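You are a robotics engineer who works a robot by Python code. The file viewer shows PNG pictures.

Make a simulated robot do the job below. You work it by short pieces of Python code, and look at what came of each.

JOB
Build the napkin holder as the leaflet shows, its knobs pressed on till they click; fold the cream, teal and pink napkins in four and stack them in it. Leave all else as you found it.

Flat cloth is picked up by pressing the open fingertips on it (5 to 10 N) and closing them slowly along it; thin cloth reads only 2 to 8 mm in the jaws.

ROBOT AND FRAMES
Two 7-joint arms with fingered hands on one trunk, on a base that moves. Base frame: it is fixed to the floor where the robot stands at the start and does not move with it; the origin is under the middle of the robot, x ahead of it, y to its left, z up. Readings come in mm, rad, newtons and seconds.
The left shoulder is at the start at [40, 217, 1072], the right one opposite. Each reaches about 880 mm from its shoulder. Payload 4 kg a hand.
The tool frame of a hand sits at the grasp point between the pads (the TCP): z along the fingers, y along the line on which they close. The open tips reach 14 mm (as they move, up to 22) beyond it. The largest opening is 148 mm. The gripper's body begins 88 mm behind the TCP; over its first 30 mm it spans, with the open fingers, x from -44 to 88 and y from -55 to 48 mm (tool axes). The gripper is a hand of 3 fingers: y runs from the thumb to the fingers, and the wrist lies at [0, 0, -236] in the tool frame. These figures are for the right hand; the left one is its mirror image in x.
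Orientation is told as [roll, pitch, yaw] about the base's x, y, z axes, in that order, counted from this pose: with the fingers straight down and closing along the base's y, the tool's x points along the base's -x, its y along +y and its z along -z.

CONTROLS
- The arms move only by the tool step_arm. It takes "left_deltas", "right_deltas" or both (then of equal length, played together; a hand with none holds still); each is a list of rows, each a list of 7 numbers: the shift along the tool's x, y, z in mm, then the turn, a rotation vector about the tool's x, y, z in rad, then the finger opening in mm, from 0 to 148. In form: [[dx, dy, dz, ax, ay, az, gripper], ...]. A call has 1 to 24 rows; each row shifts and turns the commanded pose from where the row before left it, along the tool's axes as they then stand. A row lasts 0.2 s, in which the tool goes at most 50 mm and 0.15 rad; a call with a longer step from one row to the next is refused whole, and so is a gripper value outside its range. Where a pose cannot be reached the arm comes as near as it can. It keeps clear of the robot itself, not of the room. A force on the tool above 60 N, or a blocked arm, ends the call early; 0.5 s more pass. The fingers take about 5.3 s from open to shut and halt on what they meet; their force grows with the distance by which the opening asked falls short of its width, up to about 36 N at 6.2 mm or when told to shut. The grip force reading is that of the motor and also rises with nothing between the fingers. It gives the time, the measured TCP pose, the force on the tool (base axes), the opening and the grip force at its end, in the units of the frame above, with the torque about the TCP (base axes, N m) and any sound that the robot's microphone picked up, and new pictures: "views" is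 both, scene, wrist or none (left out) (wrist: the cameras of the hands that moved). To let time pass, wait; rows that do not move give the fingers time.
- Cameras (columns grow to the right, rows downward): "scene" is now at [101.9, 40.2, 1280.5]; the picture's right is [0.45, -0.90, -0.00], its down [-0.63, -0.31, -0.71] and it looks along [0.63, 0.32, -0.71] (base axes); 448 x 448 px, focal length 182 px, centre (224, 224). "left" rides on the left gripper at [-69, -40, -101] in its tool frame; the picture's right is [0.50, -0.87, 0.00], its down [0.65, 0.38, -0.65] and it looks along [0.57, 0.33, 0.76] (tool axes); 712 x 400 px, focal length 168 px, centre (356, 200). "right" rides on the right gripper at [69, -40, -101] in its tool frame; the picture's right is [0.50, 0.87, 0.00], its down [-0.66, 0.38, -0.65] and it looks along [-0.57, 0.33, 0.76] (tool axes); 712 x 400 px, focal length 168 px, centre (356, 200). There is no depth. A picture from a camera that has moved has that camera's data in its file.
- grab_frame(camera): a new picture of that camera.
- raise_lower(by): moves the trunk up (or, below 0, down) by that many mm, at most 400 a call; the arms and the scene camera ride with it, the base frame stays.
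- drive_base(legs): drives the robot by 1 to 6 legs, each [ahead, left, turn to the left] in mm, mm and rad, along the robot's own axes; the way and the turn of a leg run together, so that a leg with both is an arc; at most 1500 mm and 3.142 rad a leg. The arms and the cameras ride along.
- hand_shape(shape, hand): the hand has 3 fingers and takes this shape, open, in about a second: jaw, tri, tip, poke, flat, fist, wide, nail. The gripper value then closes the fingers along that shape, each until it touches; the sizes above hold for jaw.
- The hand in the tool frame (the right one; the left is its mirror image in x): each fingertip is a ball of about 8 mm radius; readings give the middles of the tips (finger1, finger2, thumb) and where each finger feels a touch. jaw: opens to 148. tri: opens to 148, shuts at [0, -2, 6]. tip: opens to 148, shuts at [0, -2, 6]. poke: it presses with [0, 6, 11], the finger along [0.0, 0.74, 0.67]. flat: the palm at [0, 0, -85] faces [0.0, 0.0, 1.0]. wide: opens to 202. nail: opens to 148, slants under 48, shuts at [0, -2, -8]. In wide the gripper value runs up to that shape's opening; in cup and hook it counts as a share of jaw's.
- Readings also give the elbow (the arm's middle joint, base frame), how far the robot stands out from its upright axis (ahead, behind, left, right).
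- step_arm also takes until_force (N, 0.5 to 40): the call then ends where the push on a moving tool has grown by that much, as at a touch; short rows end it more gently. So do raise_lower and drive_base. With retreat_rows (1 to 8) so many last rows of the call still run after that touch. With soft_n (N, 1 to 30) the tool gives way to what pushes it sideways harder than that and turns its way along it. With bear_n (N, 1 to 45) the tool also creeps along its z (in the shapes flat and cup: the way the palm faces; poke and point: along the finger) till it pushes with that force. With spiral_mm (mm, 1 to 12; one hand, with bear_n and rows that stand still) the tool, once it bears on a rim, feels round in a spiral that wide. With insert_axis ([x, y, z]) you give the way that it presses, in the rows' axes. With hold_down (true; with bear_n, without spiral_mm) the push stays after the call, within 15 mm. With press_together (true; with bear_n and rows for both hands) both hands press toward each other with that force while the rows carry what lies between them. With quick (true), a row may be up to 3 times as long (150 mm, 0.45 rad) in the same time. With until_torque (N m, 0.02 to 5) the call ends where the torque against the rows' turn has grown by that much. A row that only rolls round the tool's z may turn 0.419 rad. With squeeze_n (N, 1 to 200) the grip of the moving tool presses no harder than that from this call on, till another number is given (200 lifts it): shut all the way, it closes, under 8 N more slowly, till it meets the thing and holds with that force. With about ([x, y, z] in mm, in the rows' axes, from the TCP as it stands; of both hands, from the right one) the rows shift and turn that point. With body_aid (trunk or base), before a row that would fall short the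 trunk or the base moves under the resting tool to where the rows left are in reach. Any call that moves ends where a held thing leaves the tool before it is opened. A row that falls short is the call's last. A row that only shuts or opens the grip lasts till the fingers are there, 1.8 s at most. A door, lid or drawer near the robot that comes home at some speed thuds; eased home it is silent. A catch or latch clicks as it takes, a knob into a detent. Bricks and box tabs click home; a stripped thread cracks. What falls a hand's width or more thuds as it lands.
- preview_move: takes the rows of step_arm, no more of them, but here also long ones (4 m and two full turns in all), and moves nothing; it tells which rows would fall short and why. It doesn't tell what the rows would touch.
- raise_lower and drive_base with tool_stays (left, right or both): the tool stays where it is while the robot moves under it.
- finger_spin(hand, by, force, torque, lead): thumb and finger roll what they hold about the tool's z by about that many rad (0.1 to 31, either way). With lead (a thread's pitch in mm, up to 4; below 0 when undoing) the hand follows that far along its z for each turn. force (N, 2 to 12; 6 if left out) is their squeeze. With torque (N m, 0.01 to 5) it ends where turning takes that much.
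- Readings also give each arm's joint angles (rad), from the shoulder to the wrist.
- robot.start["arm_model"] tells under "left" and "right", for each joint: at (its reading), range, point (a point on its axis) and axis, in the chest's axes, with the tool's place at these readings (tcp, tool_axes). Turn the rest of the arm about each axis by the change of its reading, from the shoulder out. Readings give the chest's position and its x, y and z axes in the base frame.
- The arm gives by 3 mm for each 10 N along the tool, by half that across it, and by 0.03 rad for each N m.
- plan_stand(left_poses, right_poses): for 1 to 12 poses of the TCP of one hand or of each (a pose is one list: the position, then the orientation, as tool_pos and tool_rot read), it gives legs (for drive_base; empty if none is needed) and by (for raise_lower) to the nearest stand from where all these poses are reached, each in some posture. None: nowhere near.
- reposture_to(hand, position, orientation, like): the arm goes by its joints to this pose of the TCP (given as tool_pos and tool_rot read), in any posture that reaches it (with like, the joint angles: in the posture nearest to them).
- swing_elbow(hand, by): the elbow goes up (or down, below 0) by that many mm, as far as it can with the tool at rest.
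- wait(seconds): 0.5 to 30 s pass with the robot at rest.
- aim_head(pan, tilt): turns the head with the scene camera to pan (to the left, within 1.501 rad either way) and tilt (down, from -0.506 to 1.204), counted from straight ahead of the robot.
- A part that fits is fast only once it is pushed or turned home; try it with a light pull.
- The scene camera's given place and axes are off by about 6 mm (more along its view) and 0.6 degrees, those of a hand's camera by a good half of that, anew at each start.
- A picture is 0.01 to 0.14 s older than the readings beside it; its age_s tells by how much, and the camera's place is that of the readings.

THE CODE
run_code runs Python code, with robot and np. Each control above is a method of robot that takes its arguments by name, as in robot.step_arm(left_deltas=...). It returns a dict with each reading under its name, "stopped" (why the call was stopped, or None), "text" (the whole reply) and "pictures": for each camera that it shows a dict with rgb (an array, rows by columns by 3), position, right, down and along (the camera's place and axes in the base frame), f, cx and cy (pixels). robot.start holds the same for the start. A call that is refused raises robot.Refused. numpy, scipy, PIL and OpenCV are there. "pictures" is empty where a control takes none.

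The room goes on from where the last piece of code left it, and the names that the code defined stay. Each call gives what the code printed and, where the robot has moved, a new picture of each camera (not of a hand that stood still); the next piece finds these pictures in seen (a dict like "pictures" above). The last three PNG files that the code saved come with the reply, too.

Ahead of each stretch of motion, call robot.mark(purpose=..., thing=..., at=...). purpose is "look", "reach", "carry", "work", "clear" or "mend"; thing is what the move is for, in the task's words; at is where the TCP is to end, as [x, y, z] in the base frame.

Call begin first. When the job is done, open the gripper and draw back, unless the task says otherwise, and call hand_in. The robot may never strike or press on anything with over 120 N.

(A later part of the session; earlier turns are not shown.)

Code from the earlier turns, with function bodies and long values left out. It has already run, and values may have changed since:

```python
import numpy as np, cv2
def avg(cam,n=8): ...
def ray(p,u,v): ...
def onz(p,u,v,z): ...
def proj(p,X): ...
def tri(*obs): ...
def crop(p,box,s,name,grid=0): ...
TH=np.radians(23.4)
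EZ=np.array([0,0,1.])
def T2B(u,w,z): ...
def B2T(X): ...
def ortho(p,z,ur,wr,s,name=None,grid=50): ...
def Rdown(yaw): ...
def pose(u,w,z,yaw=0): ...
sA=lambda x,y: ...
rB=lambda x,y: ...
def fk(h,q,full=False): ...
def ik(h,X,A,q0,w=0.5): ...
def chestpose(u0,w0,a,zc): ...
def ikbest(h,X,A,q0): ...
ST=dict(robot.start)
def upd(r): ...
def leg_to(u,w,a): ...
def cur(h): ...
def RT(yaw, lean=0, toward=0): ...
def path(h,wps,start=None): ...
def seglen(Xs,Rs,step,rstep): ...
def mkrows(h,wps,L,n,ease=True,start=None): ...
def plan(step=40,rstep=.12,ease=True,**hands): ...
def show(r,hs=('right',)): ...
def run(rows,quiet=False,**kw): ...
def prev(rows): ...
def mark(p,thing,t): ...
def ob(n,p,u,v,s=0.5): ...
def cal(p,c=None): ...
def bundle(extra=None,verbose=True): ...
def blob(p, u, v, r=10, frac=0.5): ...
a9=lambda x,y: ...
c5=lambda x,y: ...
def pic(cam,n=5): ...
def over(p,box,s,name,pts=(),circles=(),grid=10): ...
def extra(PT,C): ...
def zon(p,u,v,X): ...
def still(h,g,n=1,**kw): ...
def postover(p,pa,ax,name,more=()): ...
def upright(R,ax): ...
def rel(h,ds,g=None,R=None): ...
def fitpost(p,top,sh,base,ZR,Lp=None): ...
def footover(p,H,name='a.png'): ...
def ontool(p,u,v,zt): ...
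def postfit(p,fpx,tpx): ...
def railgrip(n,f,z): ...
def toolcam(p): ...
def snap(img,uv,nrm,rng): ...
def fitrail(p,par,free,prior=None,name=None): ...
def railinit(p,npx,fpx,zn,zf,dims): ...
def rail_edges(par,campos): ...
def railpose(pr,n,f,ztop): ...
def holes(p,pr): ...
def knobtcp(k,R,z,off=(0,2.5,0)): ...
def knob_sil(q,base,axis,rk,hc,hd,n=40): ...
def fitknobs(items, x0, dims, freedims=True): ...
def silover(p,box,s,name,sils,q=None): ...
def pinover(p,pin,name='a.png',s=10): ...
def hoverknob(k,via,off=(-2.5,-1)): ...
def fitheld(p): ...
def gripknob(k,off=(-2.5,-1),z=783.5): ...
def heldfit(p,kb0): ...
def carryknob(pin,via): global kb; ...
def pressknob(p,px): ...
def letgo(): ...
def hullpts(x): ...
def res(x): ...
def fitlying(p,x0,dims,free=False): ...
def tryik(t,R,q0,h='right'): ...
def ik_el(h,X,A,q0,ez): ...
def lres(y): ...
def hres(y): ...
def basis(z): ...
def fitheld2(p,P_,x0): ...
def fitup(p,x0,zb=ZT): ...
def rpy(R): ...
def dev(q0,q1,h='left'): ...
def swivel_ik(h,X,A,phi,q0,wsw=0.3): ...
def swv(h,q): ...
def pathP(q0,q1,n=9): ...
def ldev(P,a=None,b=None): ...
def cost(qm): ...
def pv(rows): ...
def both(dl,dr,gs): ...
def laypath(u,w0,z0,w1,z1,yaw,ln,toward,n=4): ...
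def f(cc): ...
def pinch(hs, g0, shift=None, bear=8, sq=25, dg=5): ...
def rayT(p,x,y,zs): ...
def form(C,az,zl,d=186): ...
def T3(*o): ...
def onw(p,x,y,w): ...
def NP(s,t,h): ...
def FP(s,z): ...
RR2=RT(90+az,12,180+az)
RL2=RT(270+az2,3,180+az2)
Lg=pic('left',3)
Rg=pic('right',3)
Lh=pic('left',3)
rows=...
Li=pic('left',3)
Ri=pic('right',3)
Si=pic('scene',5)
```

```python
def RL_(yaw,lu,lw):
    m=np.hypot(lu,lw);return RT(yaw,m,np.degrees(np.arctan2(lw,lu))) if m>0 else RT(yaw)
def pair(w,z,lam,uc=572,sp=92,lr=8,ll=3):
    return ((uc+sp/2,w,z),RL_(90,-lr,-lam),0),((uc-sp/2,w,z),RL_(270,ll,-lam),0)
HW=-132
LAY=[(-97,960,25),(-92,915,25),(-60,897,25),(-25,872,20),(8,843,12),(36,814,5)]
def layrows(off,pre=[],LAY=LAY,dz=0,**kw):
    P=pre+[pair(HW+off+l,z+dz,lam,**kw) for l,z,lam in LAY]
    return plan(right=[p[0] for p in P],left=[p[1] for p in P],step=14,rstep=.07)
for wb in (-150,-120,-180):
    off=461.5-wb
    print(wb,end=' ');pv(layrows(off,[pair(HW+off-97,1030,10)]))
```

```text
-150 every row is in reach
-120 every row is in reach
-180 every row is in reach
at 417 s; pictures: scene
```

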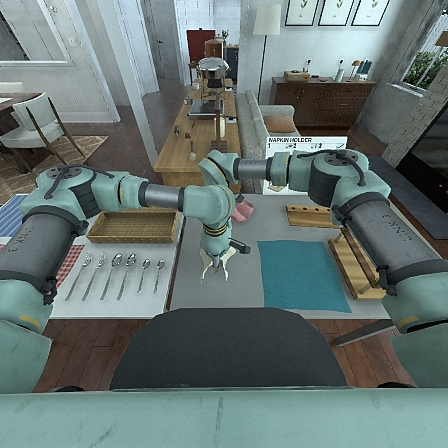

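```python
mark('carry','cream napkin',(618,HW+36,814))
wb=-130;off=461.5-wb
P=[pair(470,985,3),pair(HW+off-97,1030,10)]
r=run(plan(right=[p[0] for p in P],left=[p[1] for p in P],step=20),quiet=True)
r=upd(robot.drive_base(legs=[leg_to(105,wb,0)]));show(r,('left','right'))
x,y,h=ST['robot x, y, heading'];print(B2T(np.array([x,y,0])),np.degrees(h-TH))
Lj=pic('left',3);Rj=pic('right',3);Sj=pic('scene',5)
ortho(cal(Sj),869,(400,760),(-320,60),2.5,'c.png',50)
ortho(cal(Rj),869,(400,760),(-320,60),2.5,'a.png',50)
```

```text
left T [ 526.2  -227.82 1030.1 ] rpy [  3.21 -10.03 -89.98] F [ 0.24 -0.21  1.6 ] M [0.06, 0.04, -0.03] gap 17.0 gf 24.9 q [1.648, 0.087, -1.564, 1.78, 2.075, -1.682, 2.213]
right T [ 617.66 -226.21 1029.5 ] rpy [ 7.91  9.8  90.62] F [-0.24 -0.55  1.2 ] M [0.16, 0.0, 0.01] gap 17.0 gf 24.8 q [1.831, 0.281, -1.909, 1.459, -1.852, 1.892, 0.496]
t 424.1 stopped None []
[ 100.77 -124.68    0.  ] 0.09126960036375298
at 425 s; pictures: scene, right, left, c.png, a.png
```

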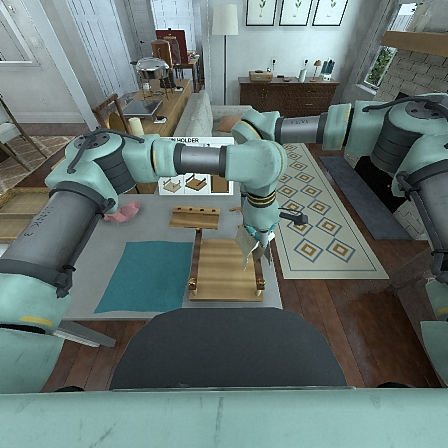

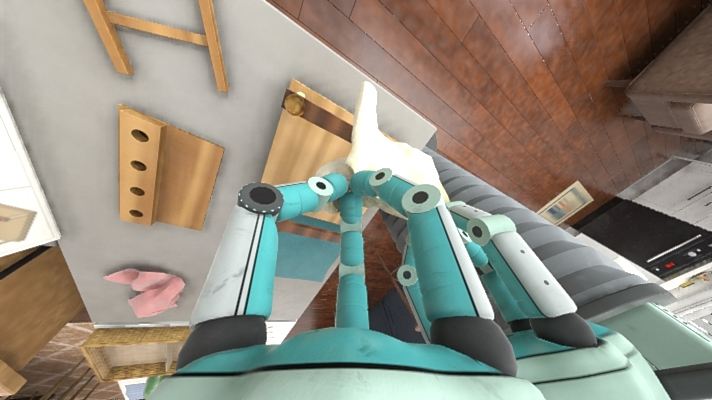

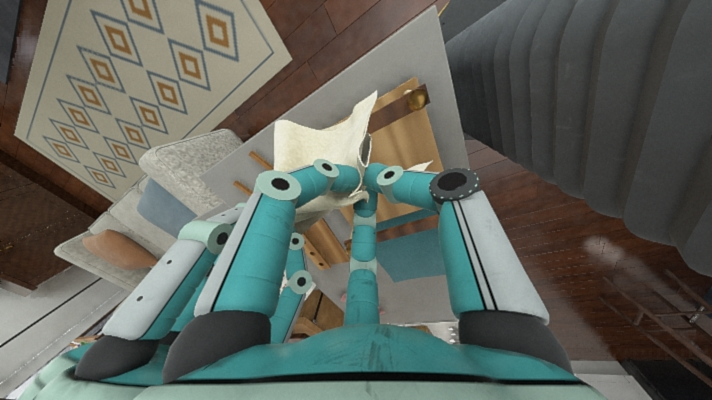

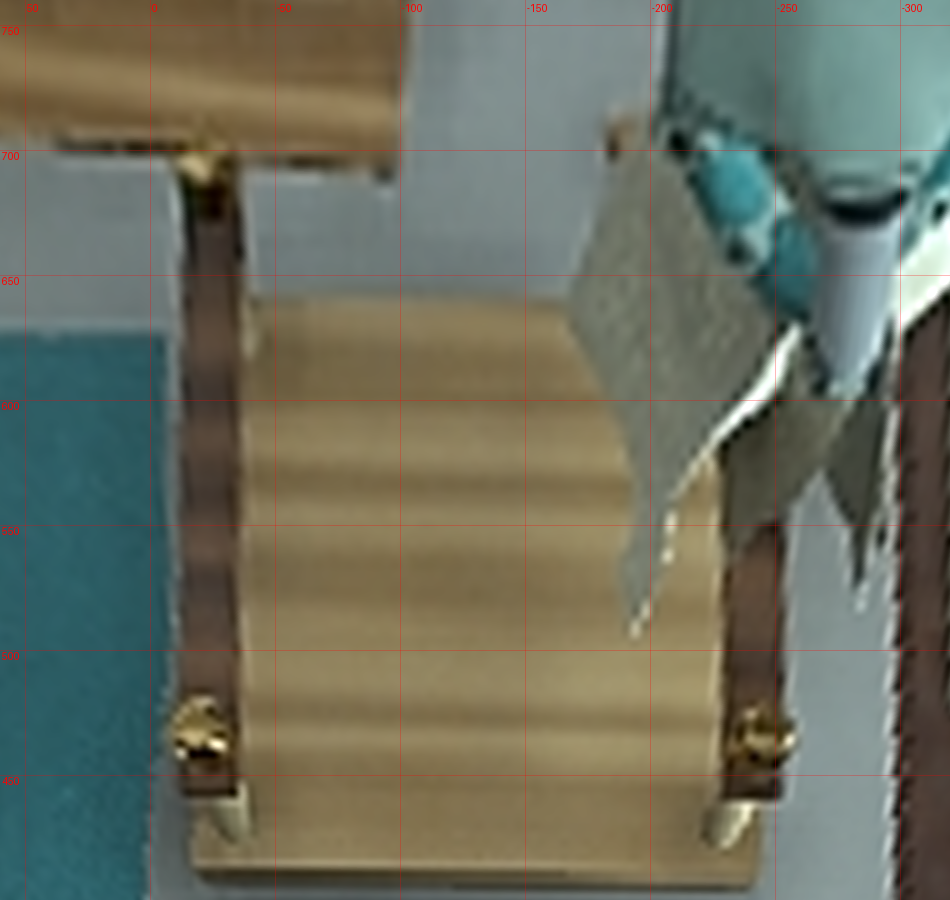

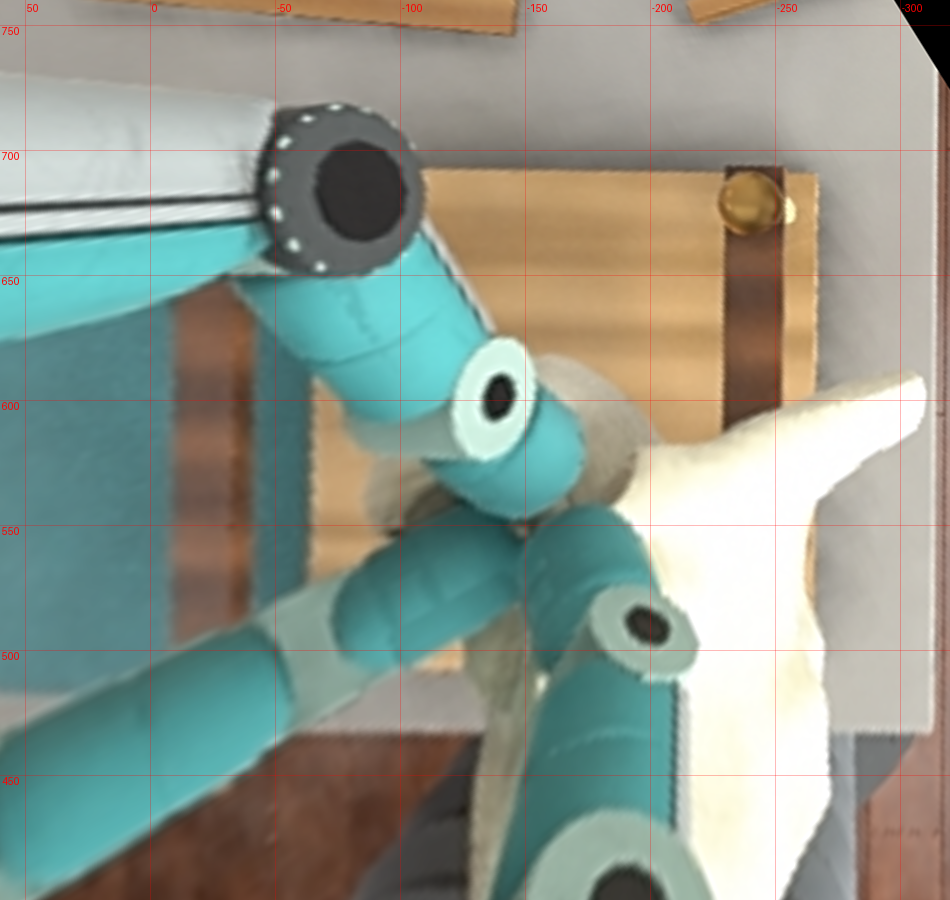

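```python
Sj=pic('scene',9)
crop(Sj,(225,215,295,285),12,'c.png',10);crop(Lj,(256,70,456,250),4,'a.png',20)
print('lead',T3((Sj,244,269),(Lj,433,160)),'trail',T3((Sj,269,266.5),(Lj,377,90)))
zs=[990,960,930,900]
for nm,p,x,y in [('S mid',Sj,254,261),('S lead',Sj,244,269),('L lead',Lj,433,160),('L far trail',Lj,276,121),('R trail',Rj,367,82),('R lead',Rj,335,162),('S leadfar',Sj,234,243)]:
    print(nm,[tuple(int(v) for v in a) for a in rayT(p,x,y,zs)])
```

```text
lead (array([ 471., -185.,  946.]), [2.0, 2.0]) trail (array([ 499., -272.,  908.]), [3.3, 3.3])
S mid [(474, -208, 990), (491, -214, 960), (508, -219, 930), (525, -225, 900)]
S lead [(449, -179, 990), (465, -182, 960), (481, -186, 930), (496, -189, 900)]
L lead [(474, -207, 990), (471, -193, 960), (468, -179, 930), (465, -166, 900)]
L far trail [(578, -296, 990), (596, -300, 960), (614, -305, 930), (633, -309, 900)]
R trail [(635, -296, 990), (628, -299, 960), (621, -302, 930), (614, -306, 900)]
R lead [(630, -232, 990), (622, -221, 960), (614, -211, 930), (606, -201, 900)]
S leadfar [(535, -155, 990), (557, -157, 960), (578, -159, 930), (599, -161, 900)]
at 425 s; pictures: c.png, a.png
```

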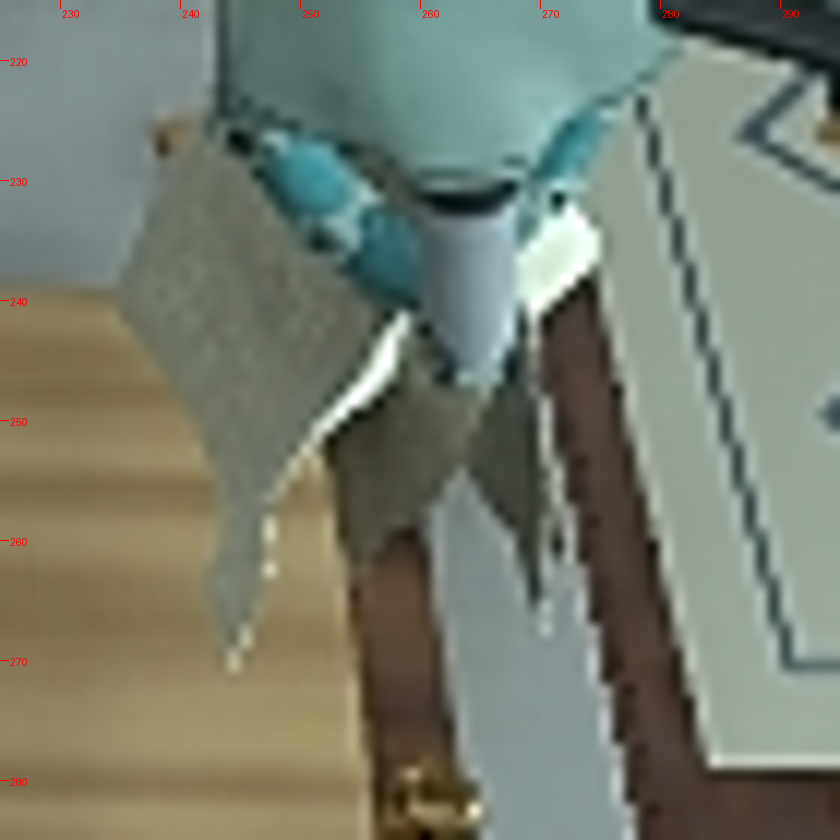

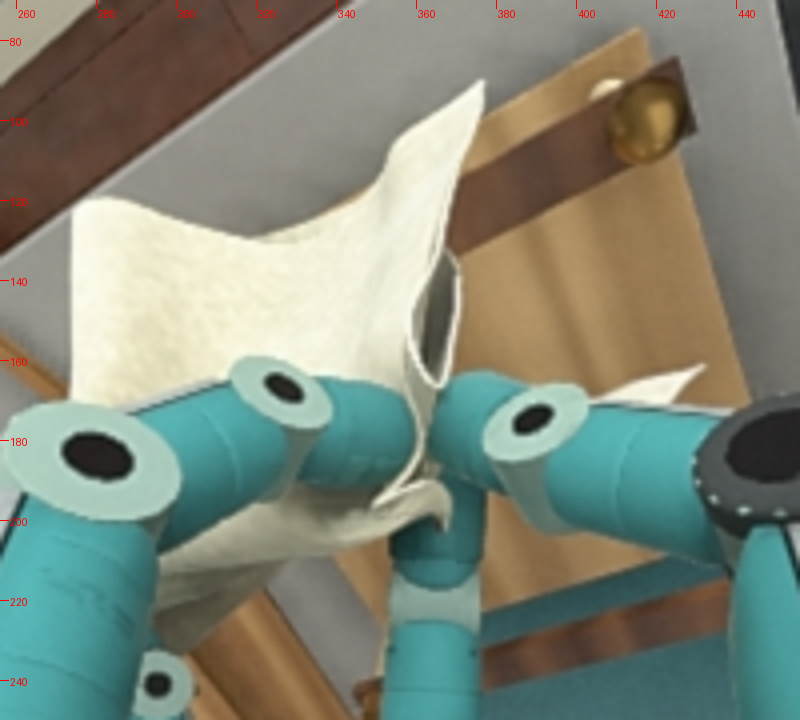

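```python
LAY=[(-170,1005,10),(-200,955,15),(-190,920,20),(-150,912,25),(-100,910,25),(-60,893,25),(-28,868,20),(4,842,13),(36,816,6)]
rows=layrows(0,LAY=LAY,uc=582)
print(len(rows['left_deltas']));pv(rows)
rows1=layrows(0,LAY=LAY[:7],uc=582)
t=robot.preview_move(**{k:v[:24] for k,v in rows1.items()})['text']
if t.startswith('every row'): r=run(rows1)
Sk=pic('scene',5);crop(Sk,(170,215,300,315),8,'c.png',10)
```

```text
31
every row is in reach
right T [ 627.81 -160.21  867.7 ] rpy [ 8.59 20.11 91.71] F [-0.17 -0.91  1.7 ] M [0.26, 0.04, 0.02] gap 17.0 gf 25.1 q [1.517, -0.079, -2.058, 1.019, -1.974, 1.824, 0.501]
left T [ 536.42 -159.89  867.5 ] rpy [  2.92 -20.   -90.49] F [-0.37 -0.6   1.9 ] M [0.18, 0.03, 0.0] gap 16.6 gf 24.7 q [1.22, 0.374, -1.592, 1.871, 1.576, -1.389, 1.909]
t 430.9 stopped None ["left joints allow a turn about the tool's z of: [4.887, -1.047]", "right joints allow a turn about the tool's z of: [2.793, -3.491]"]
at 431 s; pictures: scene, right, left, c.png
```

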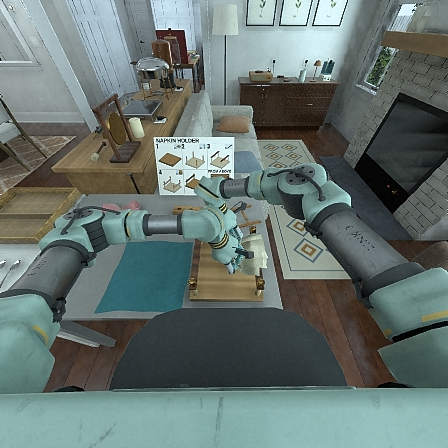

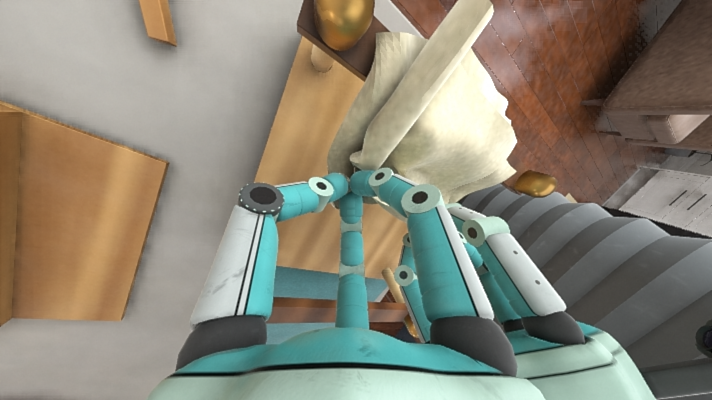

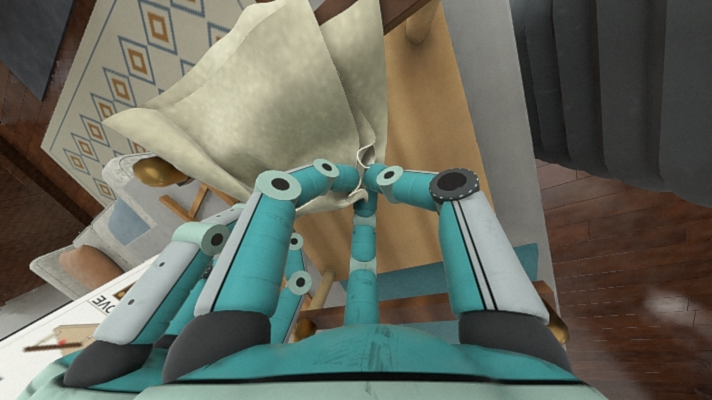

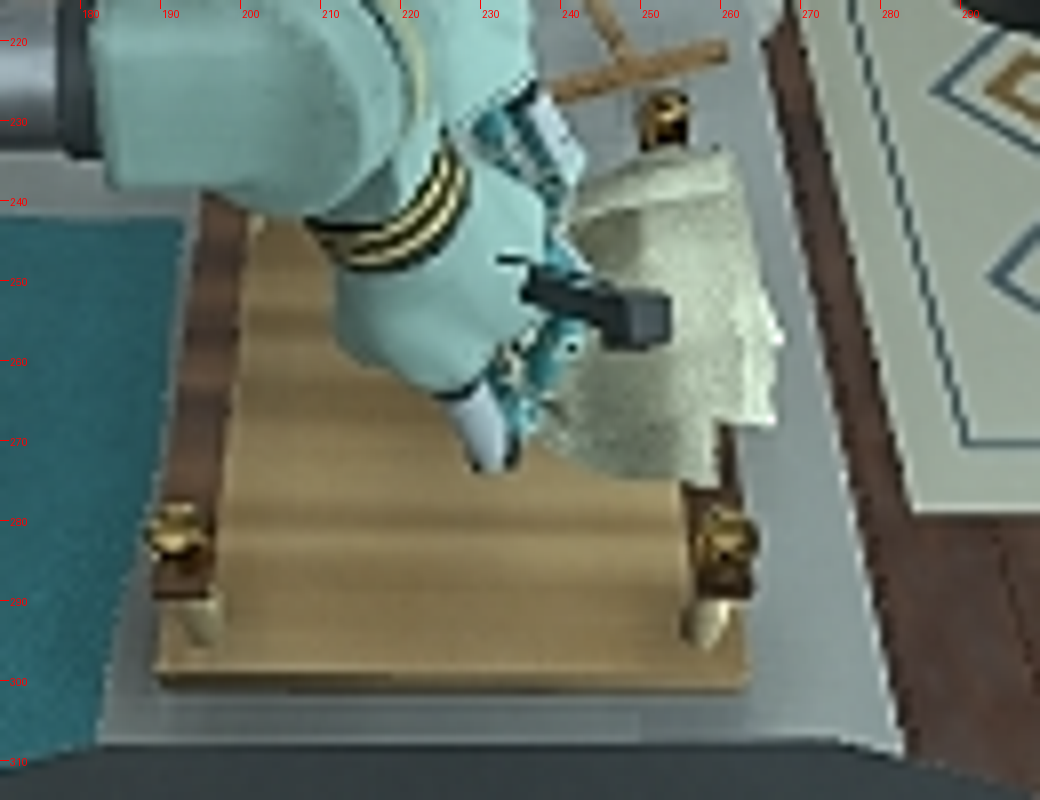

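```python
r=run(layrows(0,LAY=LAY[7:],uc=580),until_force=8)
Sk=pic('scene',5);crop(Sk,(170,215,300,315),8,'c.png',10)
```

```text
right T [626.76 -95.9  816.4 ] rpy [ 7.68  5.73 90.1 ] F [-0.32 -0.73  1.1 ] M [0.11, 0.02, 0.01] gap 17.0 gf 24.5 q [1.372, -0.093, -1.915, 0.922, -1.951, 1.604, 0.555]
left T [534.03 -95.66 816.2 ] rpy [  3.32  -6.07 -90.32] F [-0.06 -1.39  1.2 ] M [0.21, 0.07, 0.02] gap 16.6 gf 25.2 q [1.232, 0.382, -1.731, 1.838, 1.573, -1.52, 1.972]
t 435.0 stopped None ["left joints allow a turn about the tool's z of: [4.887, -1.047]", "right joints allow a turn about the tool's z of: [2.618, -3.491]"]
at 435 s; pictures: scene, right, left, c.png
```

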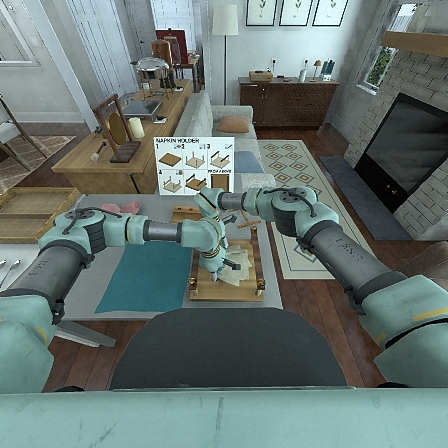

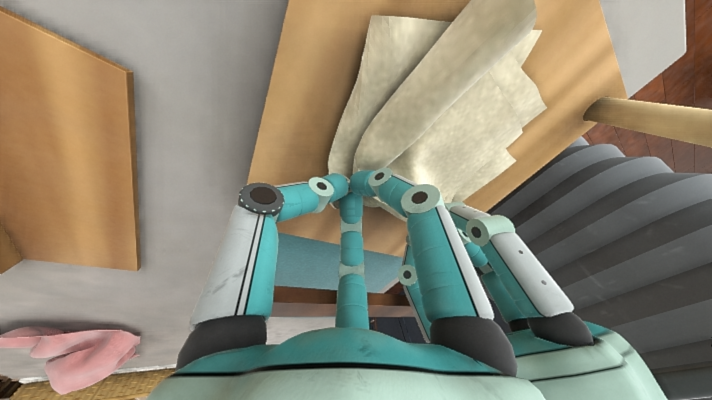

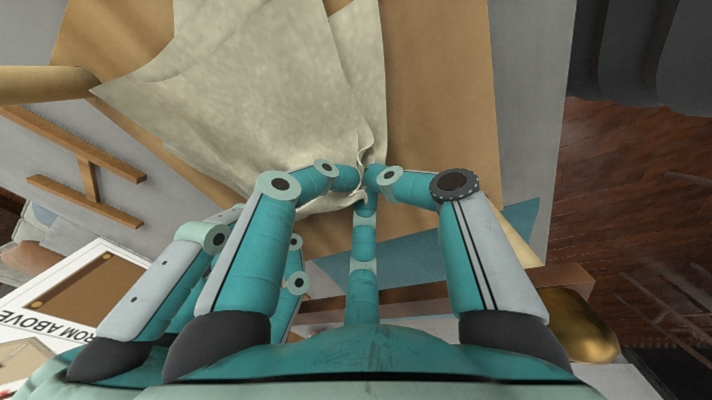

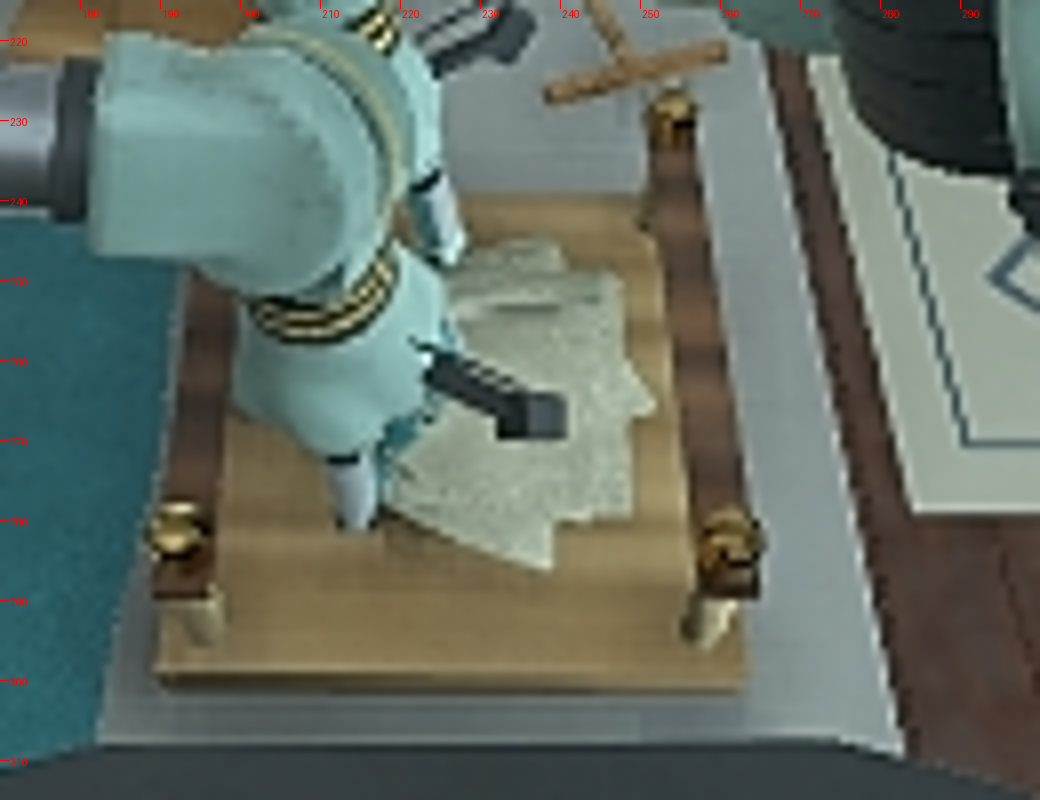

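```python
Lk=pic('left',3);Rk=pic('right',3);Sk=pic('scene',9)
ortho(cal(Lk),797,(430,710),(-270,10),3,'a.png',50)
ortho(cal(Rk),797,(430,710),(-270,10),3,'b.png',50)
ortho(cal(Sk),797,(430,710),(-270,10),3,'c.png',50)
```

```text
at 435 s; pictures: a.png, b.png, c.png
```

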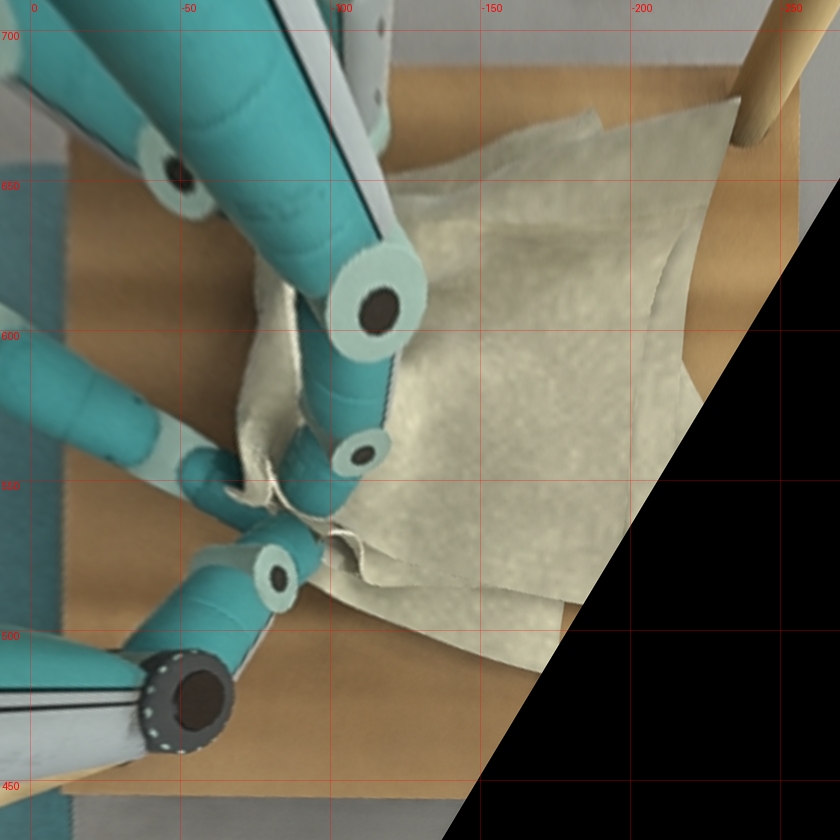

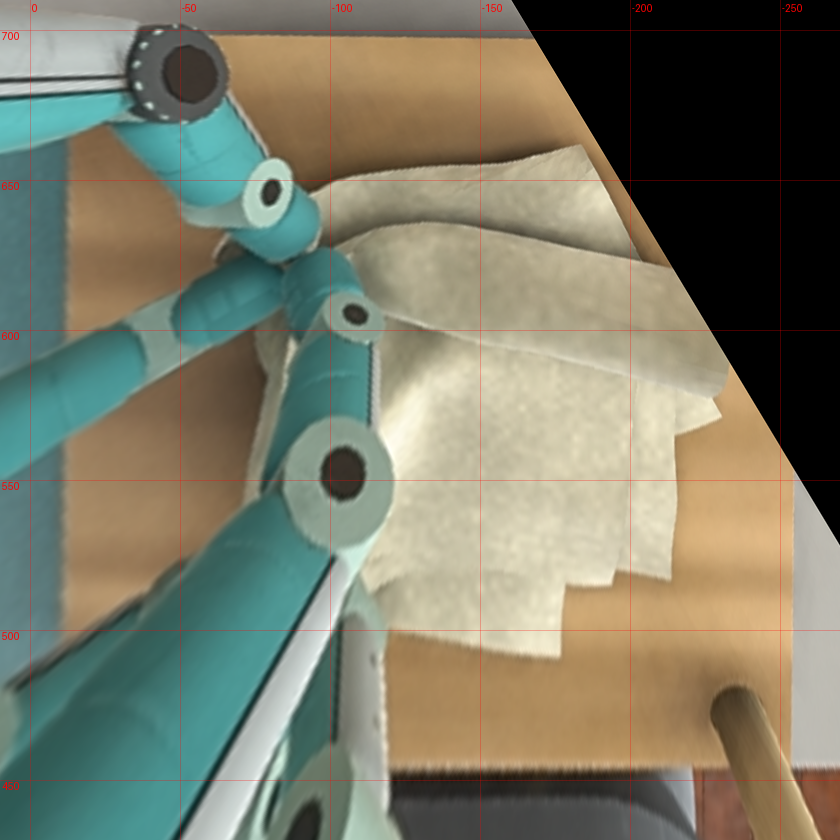

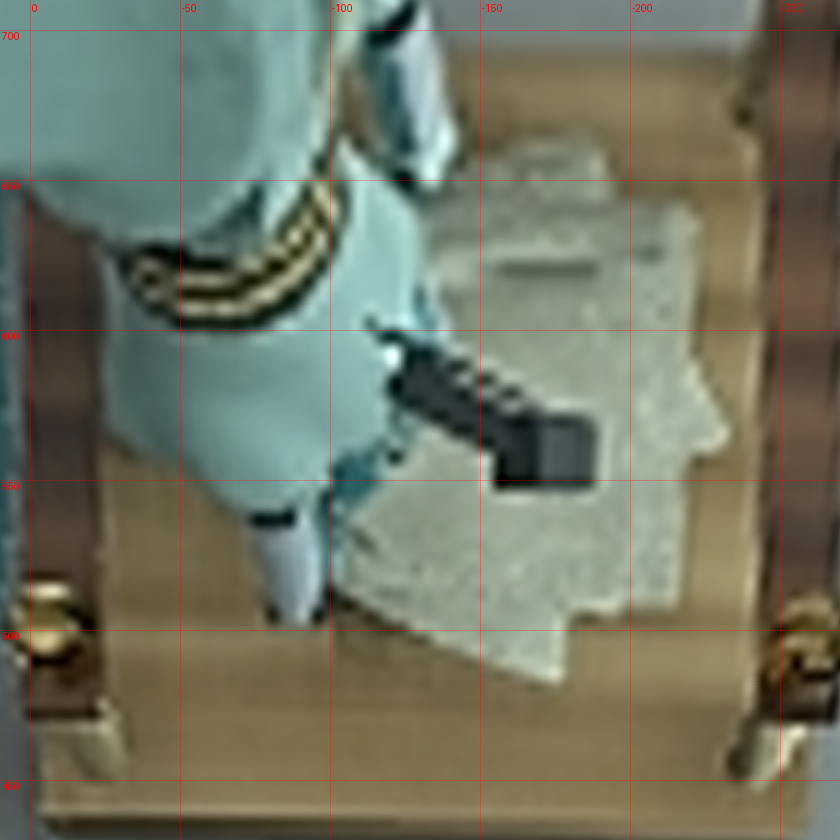

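```python
mark('mend','cream napkin',(570,540,1090))
r=still('right',22,1,quiet=True)
rows=plan(right=[((632,-98,860),RT(90,8,180),24),((650,-130,930),RT(90,8,180),30),((620,-330,1010),RT(90,15,90),40)],
          left=[((534,-96,830),RL_(270,3,-4),0),((540,-105,900),RT(270),0),((570,-60,1085),RT(270),0)],step=24)
pv(rows);r=run(rows)
```

```text
every row is in reach
right T [ 621.18 -331.13 1010.6 ] rpy [  0.4  -15.01  90.1 ] F [-0.04 -0.09 -1.4 ] M [0.07, 0.03, 0.01] gap 40.3 gf 0.0 q [1.644, 0.81, -1.662, 1.702, -1.824, 1.583, 0.394]
left T [ 569.38  -61.81 1085.1 ] rpy [ -0.23   0.17 -89.92] F [-0.03 -1.08  0.6 ] M [0.17, 0.04, -0.01] gap 16.6 gf 25.4 q [1.836, 0.403, -1.649, 1.789, 2.414, -1.88, 1.976]
t 441.1 stopped None ["left joints allow a turn about the tool's z of: [5.585, -1.92]", "right joints allow a turn about the tool's z of: [2.618, -3.316]"]
at 441 s; pictures: scene, right, left
```

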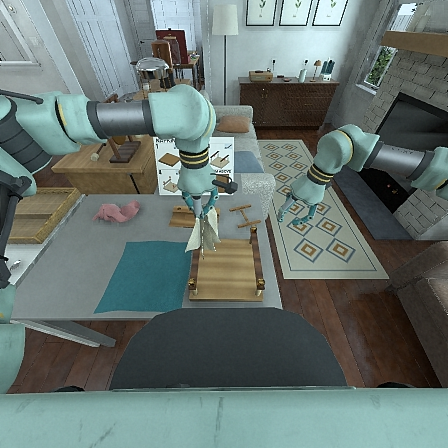

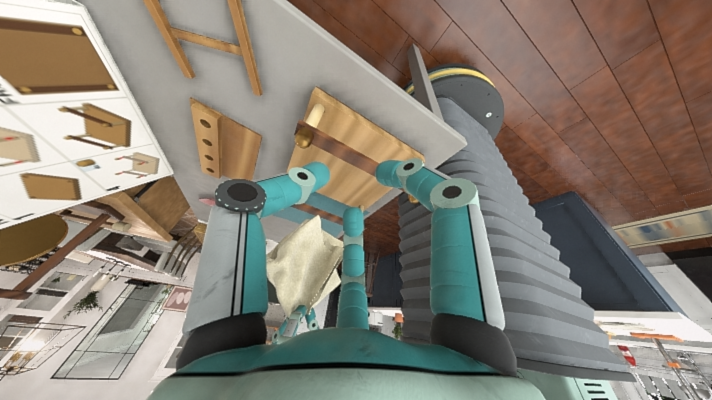

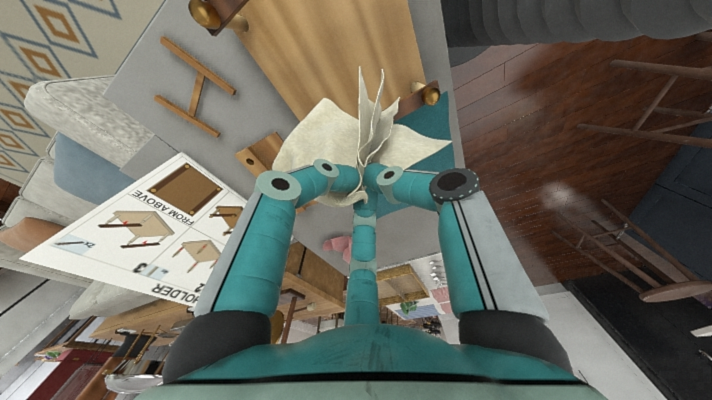

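```python
r=upd(robot.raise_lower(by=85))
r=upd(robot.drive_base(legs=[leg_to(105,470,0)]));show(r,('left','right'))
x,y,h=ST['robot x, y, heading'];print(B2T(np.array([x,y,0])),np.degrees(h-TH))
Lm=pic('left',5);Rm=pic('right',5);Sm=pic('scene',9)
crop(Sm,(170,190,240,270),11,'c.png',10);crop(Lm,(260,50,470,230),4,'a.png',20);crop(Rm,(240,190,380,340),6,'b.png',20)
```

```text
left T [ 575.45  529.08 1170.4 ] rpy [ -0.29   0.23 -90.32] F [ 0.07 -1.34  1.2 ] M [0.18, 0.09, 0.01] gap 16.6 gf 25.4 q [1.841, 0.403, -1.649, 1.791, 2.419, -1.881, 1.976]
right T [ 625.    259.85 1096.  ] rpy [  0.4  -15.01  89.7 ] F [ 0.1  -0.26 -1.3 ] M [0.1, 0.04, 0.01] gap 40.3 gf 0.0 q [1.655, 0.81, -1.669, 1.705, -1.817, 1.58, 0.398]
t 447.6 stopped None []
[109.81 462.75   0.  ] -0.36709663574090284
at 450 s; pictures: scene, right, left, c.png, a.png, b.png
```

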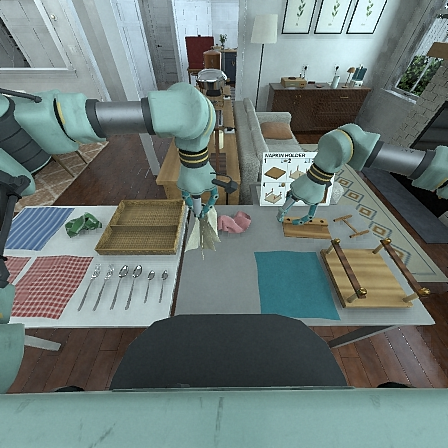

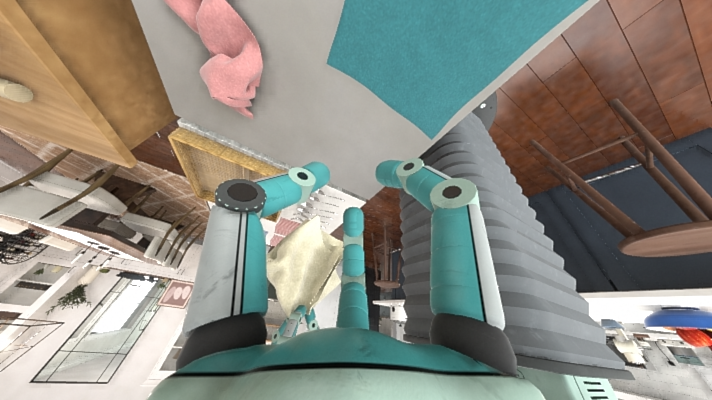

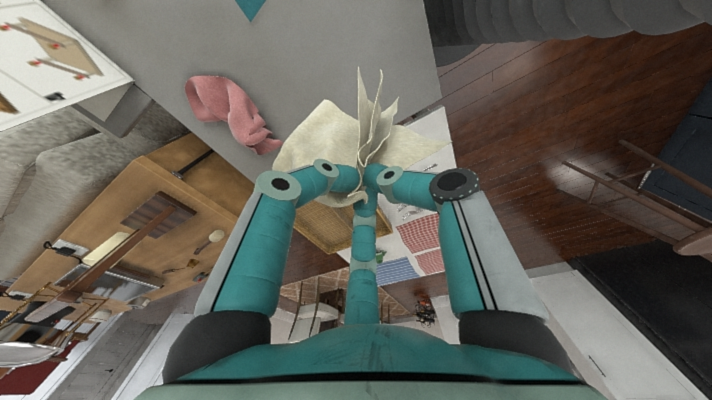

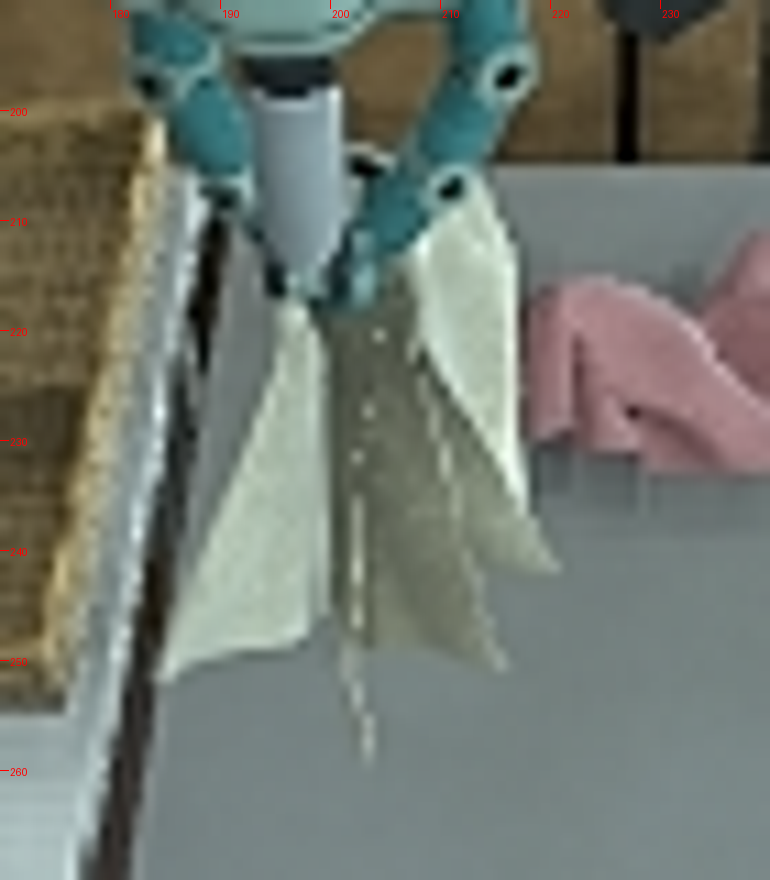

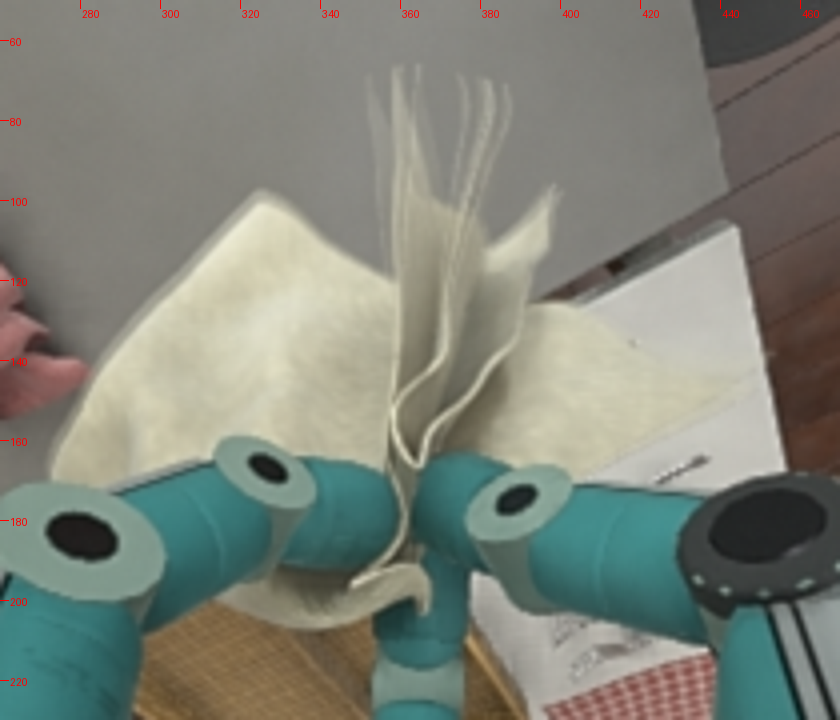

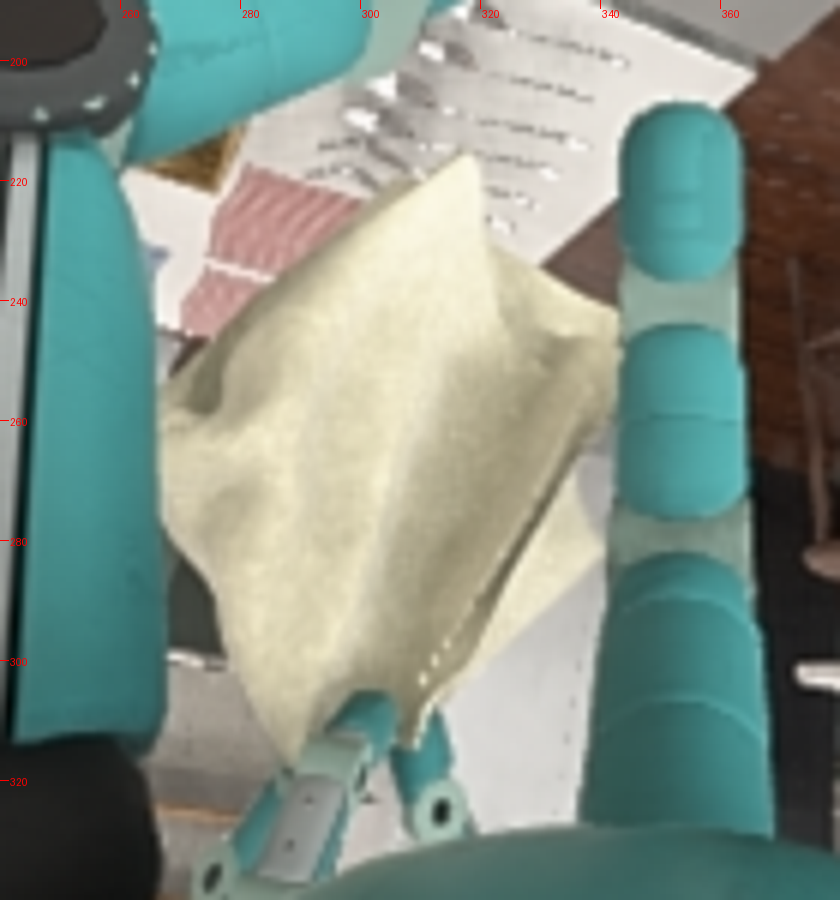

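```python
Lm=pic('left',1);Rm=pic('right',3);Sm=pic('scene',5);Lm=pic('left',3)
crop(Lm,(310,50,430,200),6,'a.png',20);crop(Sm,(170,190,240,270),11,'c.png',10)
print('c1',T3((Sm,220.5,242),(Lm,359,66)));print('c2',T3((Sm,216,251),(Lm,381,69)));print('c3',T3((Sm,203.5,259.5),(Lm,399,96)));print('c4',T3((Sm,184.5,252),(Lm,451,141)))
print('spine end',T3((Rm,318,215),(Lm,325,99)))
```

```text
c1 (array([ 546.,  475., 1073.]), [0.2, 0.2])
c2 (array([ 528.,  489., 1051.]), [0.2, 0.2])
c3 (array([ 517.,  529., 1020.]), [0.2, 0.2])
c4 (array([ 494.,  572., 1100.]), [0.1, 0.1])
spine end (array([ 605.,  486., 1001.]), [0.5, 0.5])
at 450 s; pictures: a.png, c.png
```

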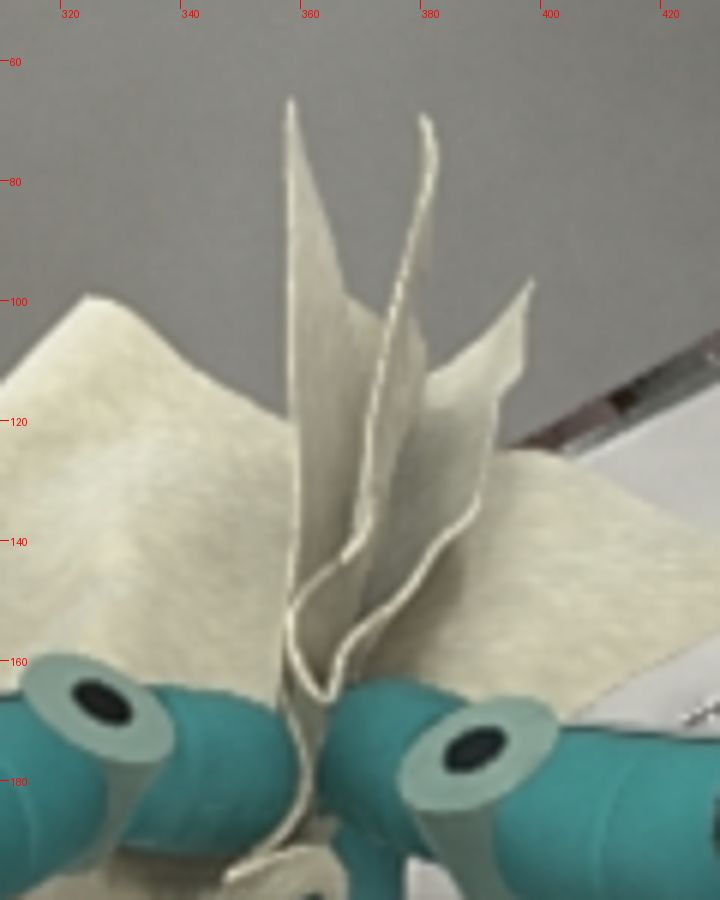

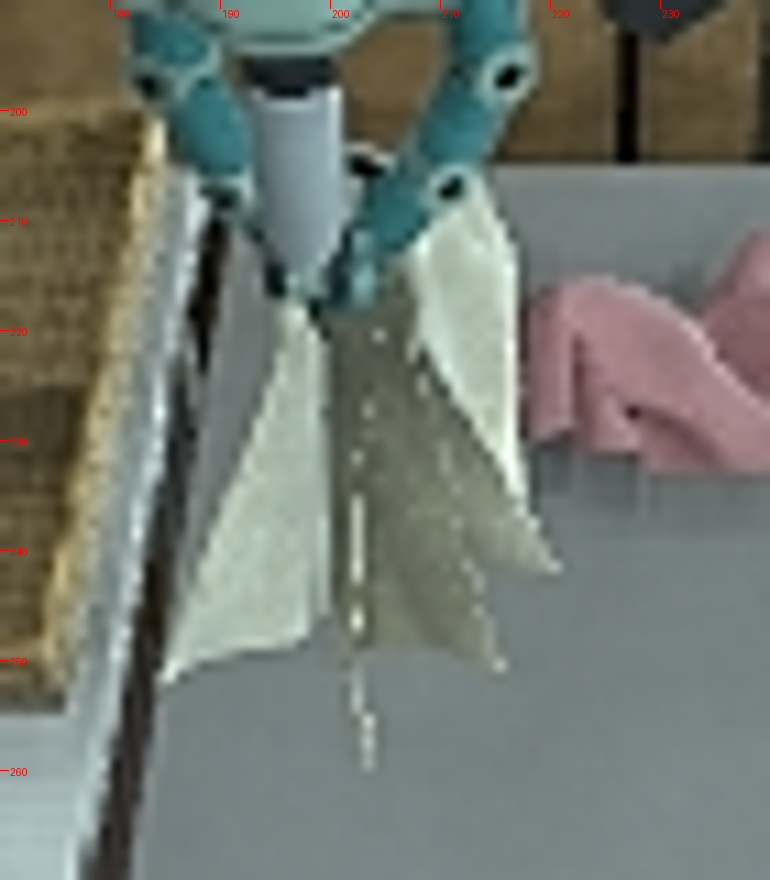

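```python
def grab_pose(c,az,lean,inward=24,up=4,side=0):
    d=np.array([np.cos(np.radians(az)),np.sin(np.radians(az)),0]);n=np.array([d[1],-d[0],0])
    ax=d*np.sin(np.radians(lean))-EZ*np.cos(np.radians(lean))
    tip=np.array(c)+d*inward+EZ*up+n*side
    return tip-6*ax,ax
c1=(546,475,1073)
G,ax=grab_pose(c1,60,75,25,3,1);Rg_=RT(60,75,60);print(G)
rows=plan(right=[((560,320,1100),RT(72,50,70),30),(tuple(G-75*ax),Rg_,24),(tuple(G-30*ax),Rg_,24)],step=22,rstep=.09)
t=robot.preview_move(**rows)['text'];print(t)
q=tryik(G,Rg_,np.array(ST['right_joint angles']))
mark('mend','cream napkin',G)
if t.startswith('every row'): r=run(rows)
Ln=pic('left',3);Rn=pic('right',3)
crop(Ln,(280,0,460,200),5,'a.png',20);crop(Rn,(266,100,446,300),5,'b.png',20)
```

```text
[ 556.47  491.13 1077.55]
every row is in reach
right fingertips at the last pose, as now bent (base frame): [[299.0, 643.0, 1060.0], [300.0, 656.0, 1107.0], [341.0, 645.0, 1083.0]]
[ 556.  491. 1078.] 0 [ 0.37  0.49 -0.69  2.23 -2.62  0.93  1.28] elbow [ 293.   92. 1017.] wrist [ 443.  294. 1139.]
right T [ 541.77  465.85 1085.3 ] rpy [ -0.29 -75.    60.48] F [ 0.46 -0.96 -0.6 ] M [0.14, 0.08, 0.2] gap 24.0 gf 0.1 q [0.525, 0.721, -0.929, 2.318, -2.712, 0.716, 1.665]
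t 453.7 stopped None ["right joints allow a turn about the tool's z of: [2.618, -4.887]"]
at 454 s; pictures: scene, right, a.png, b.png
```

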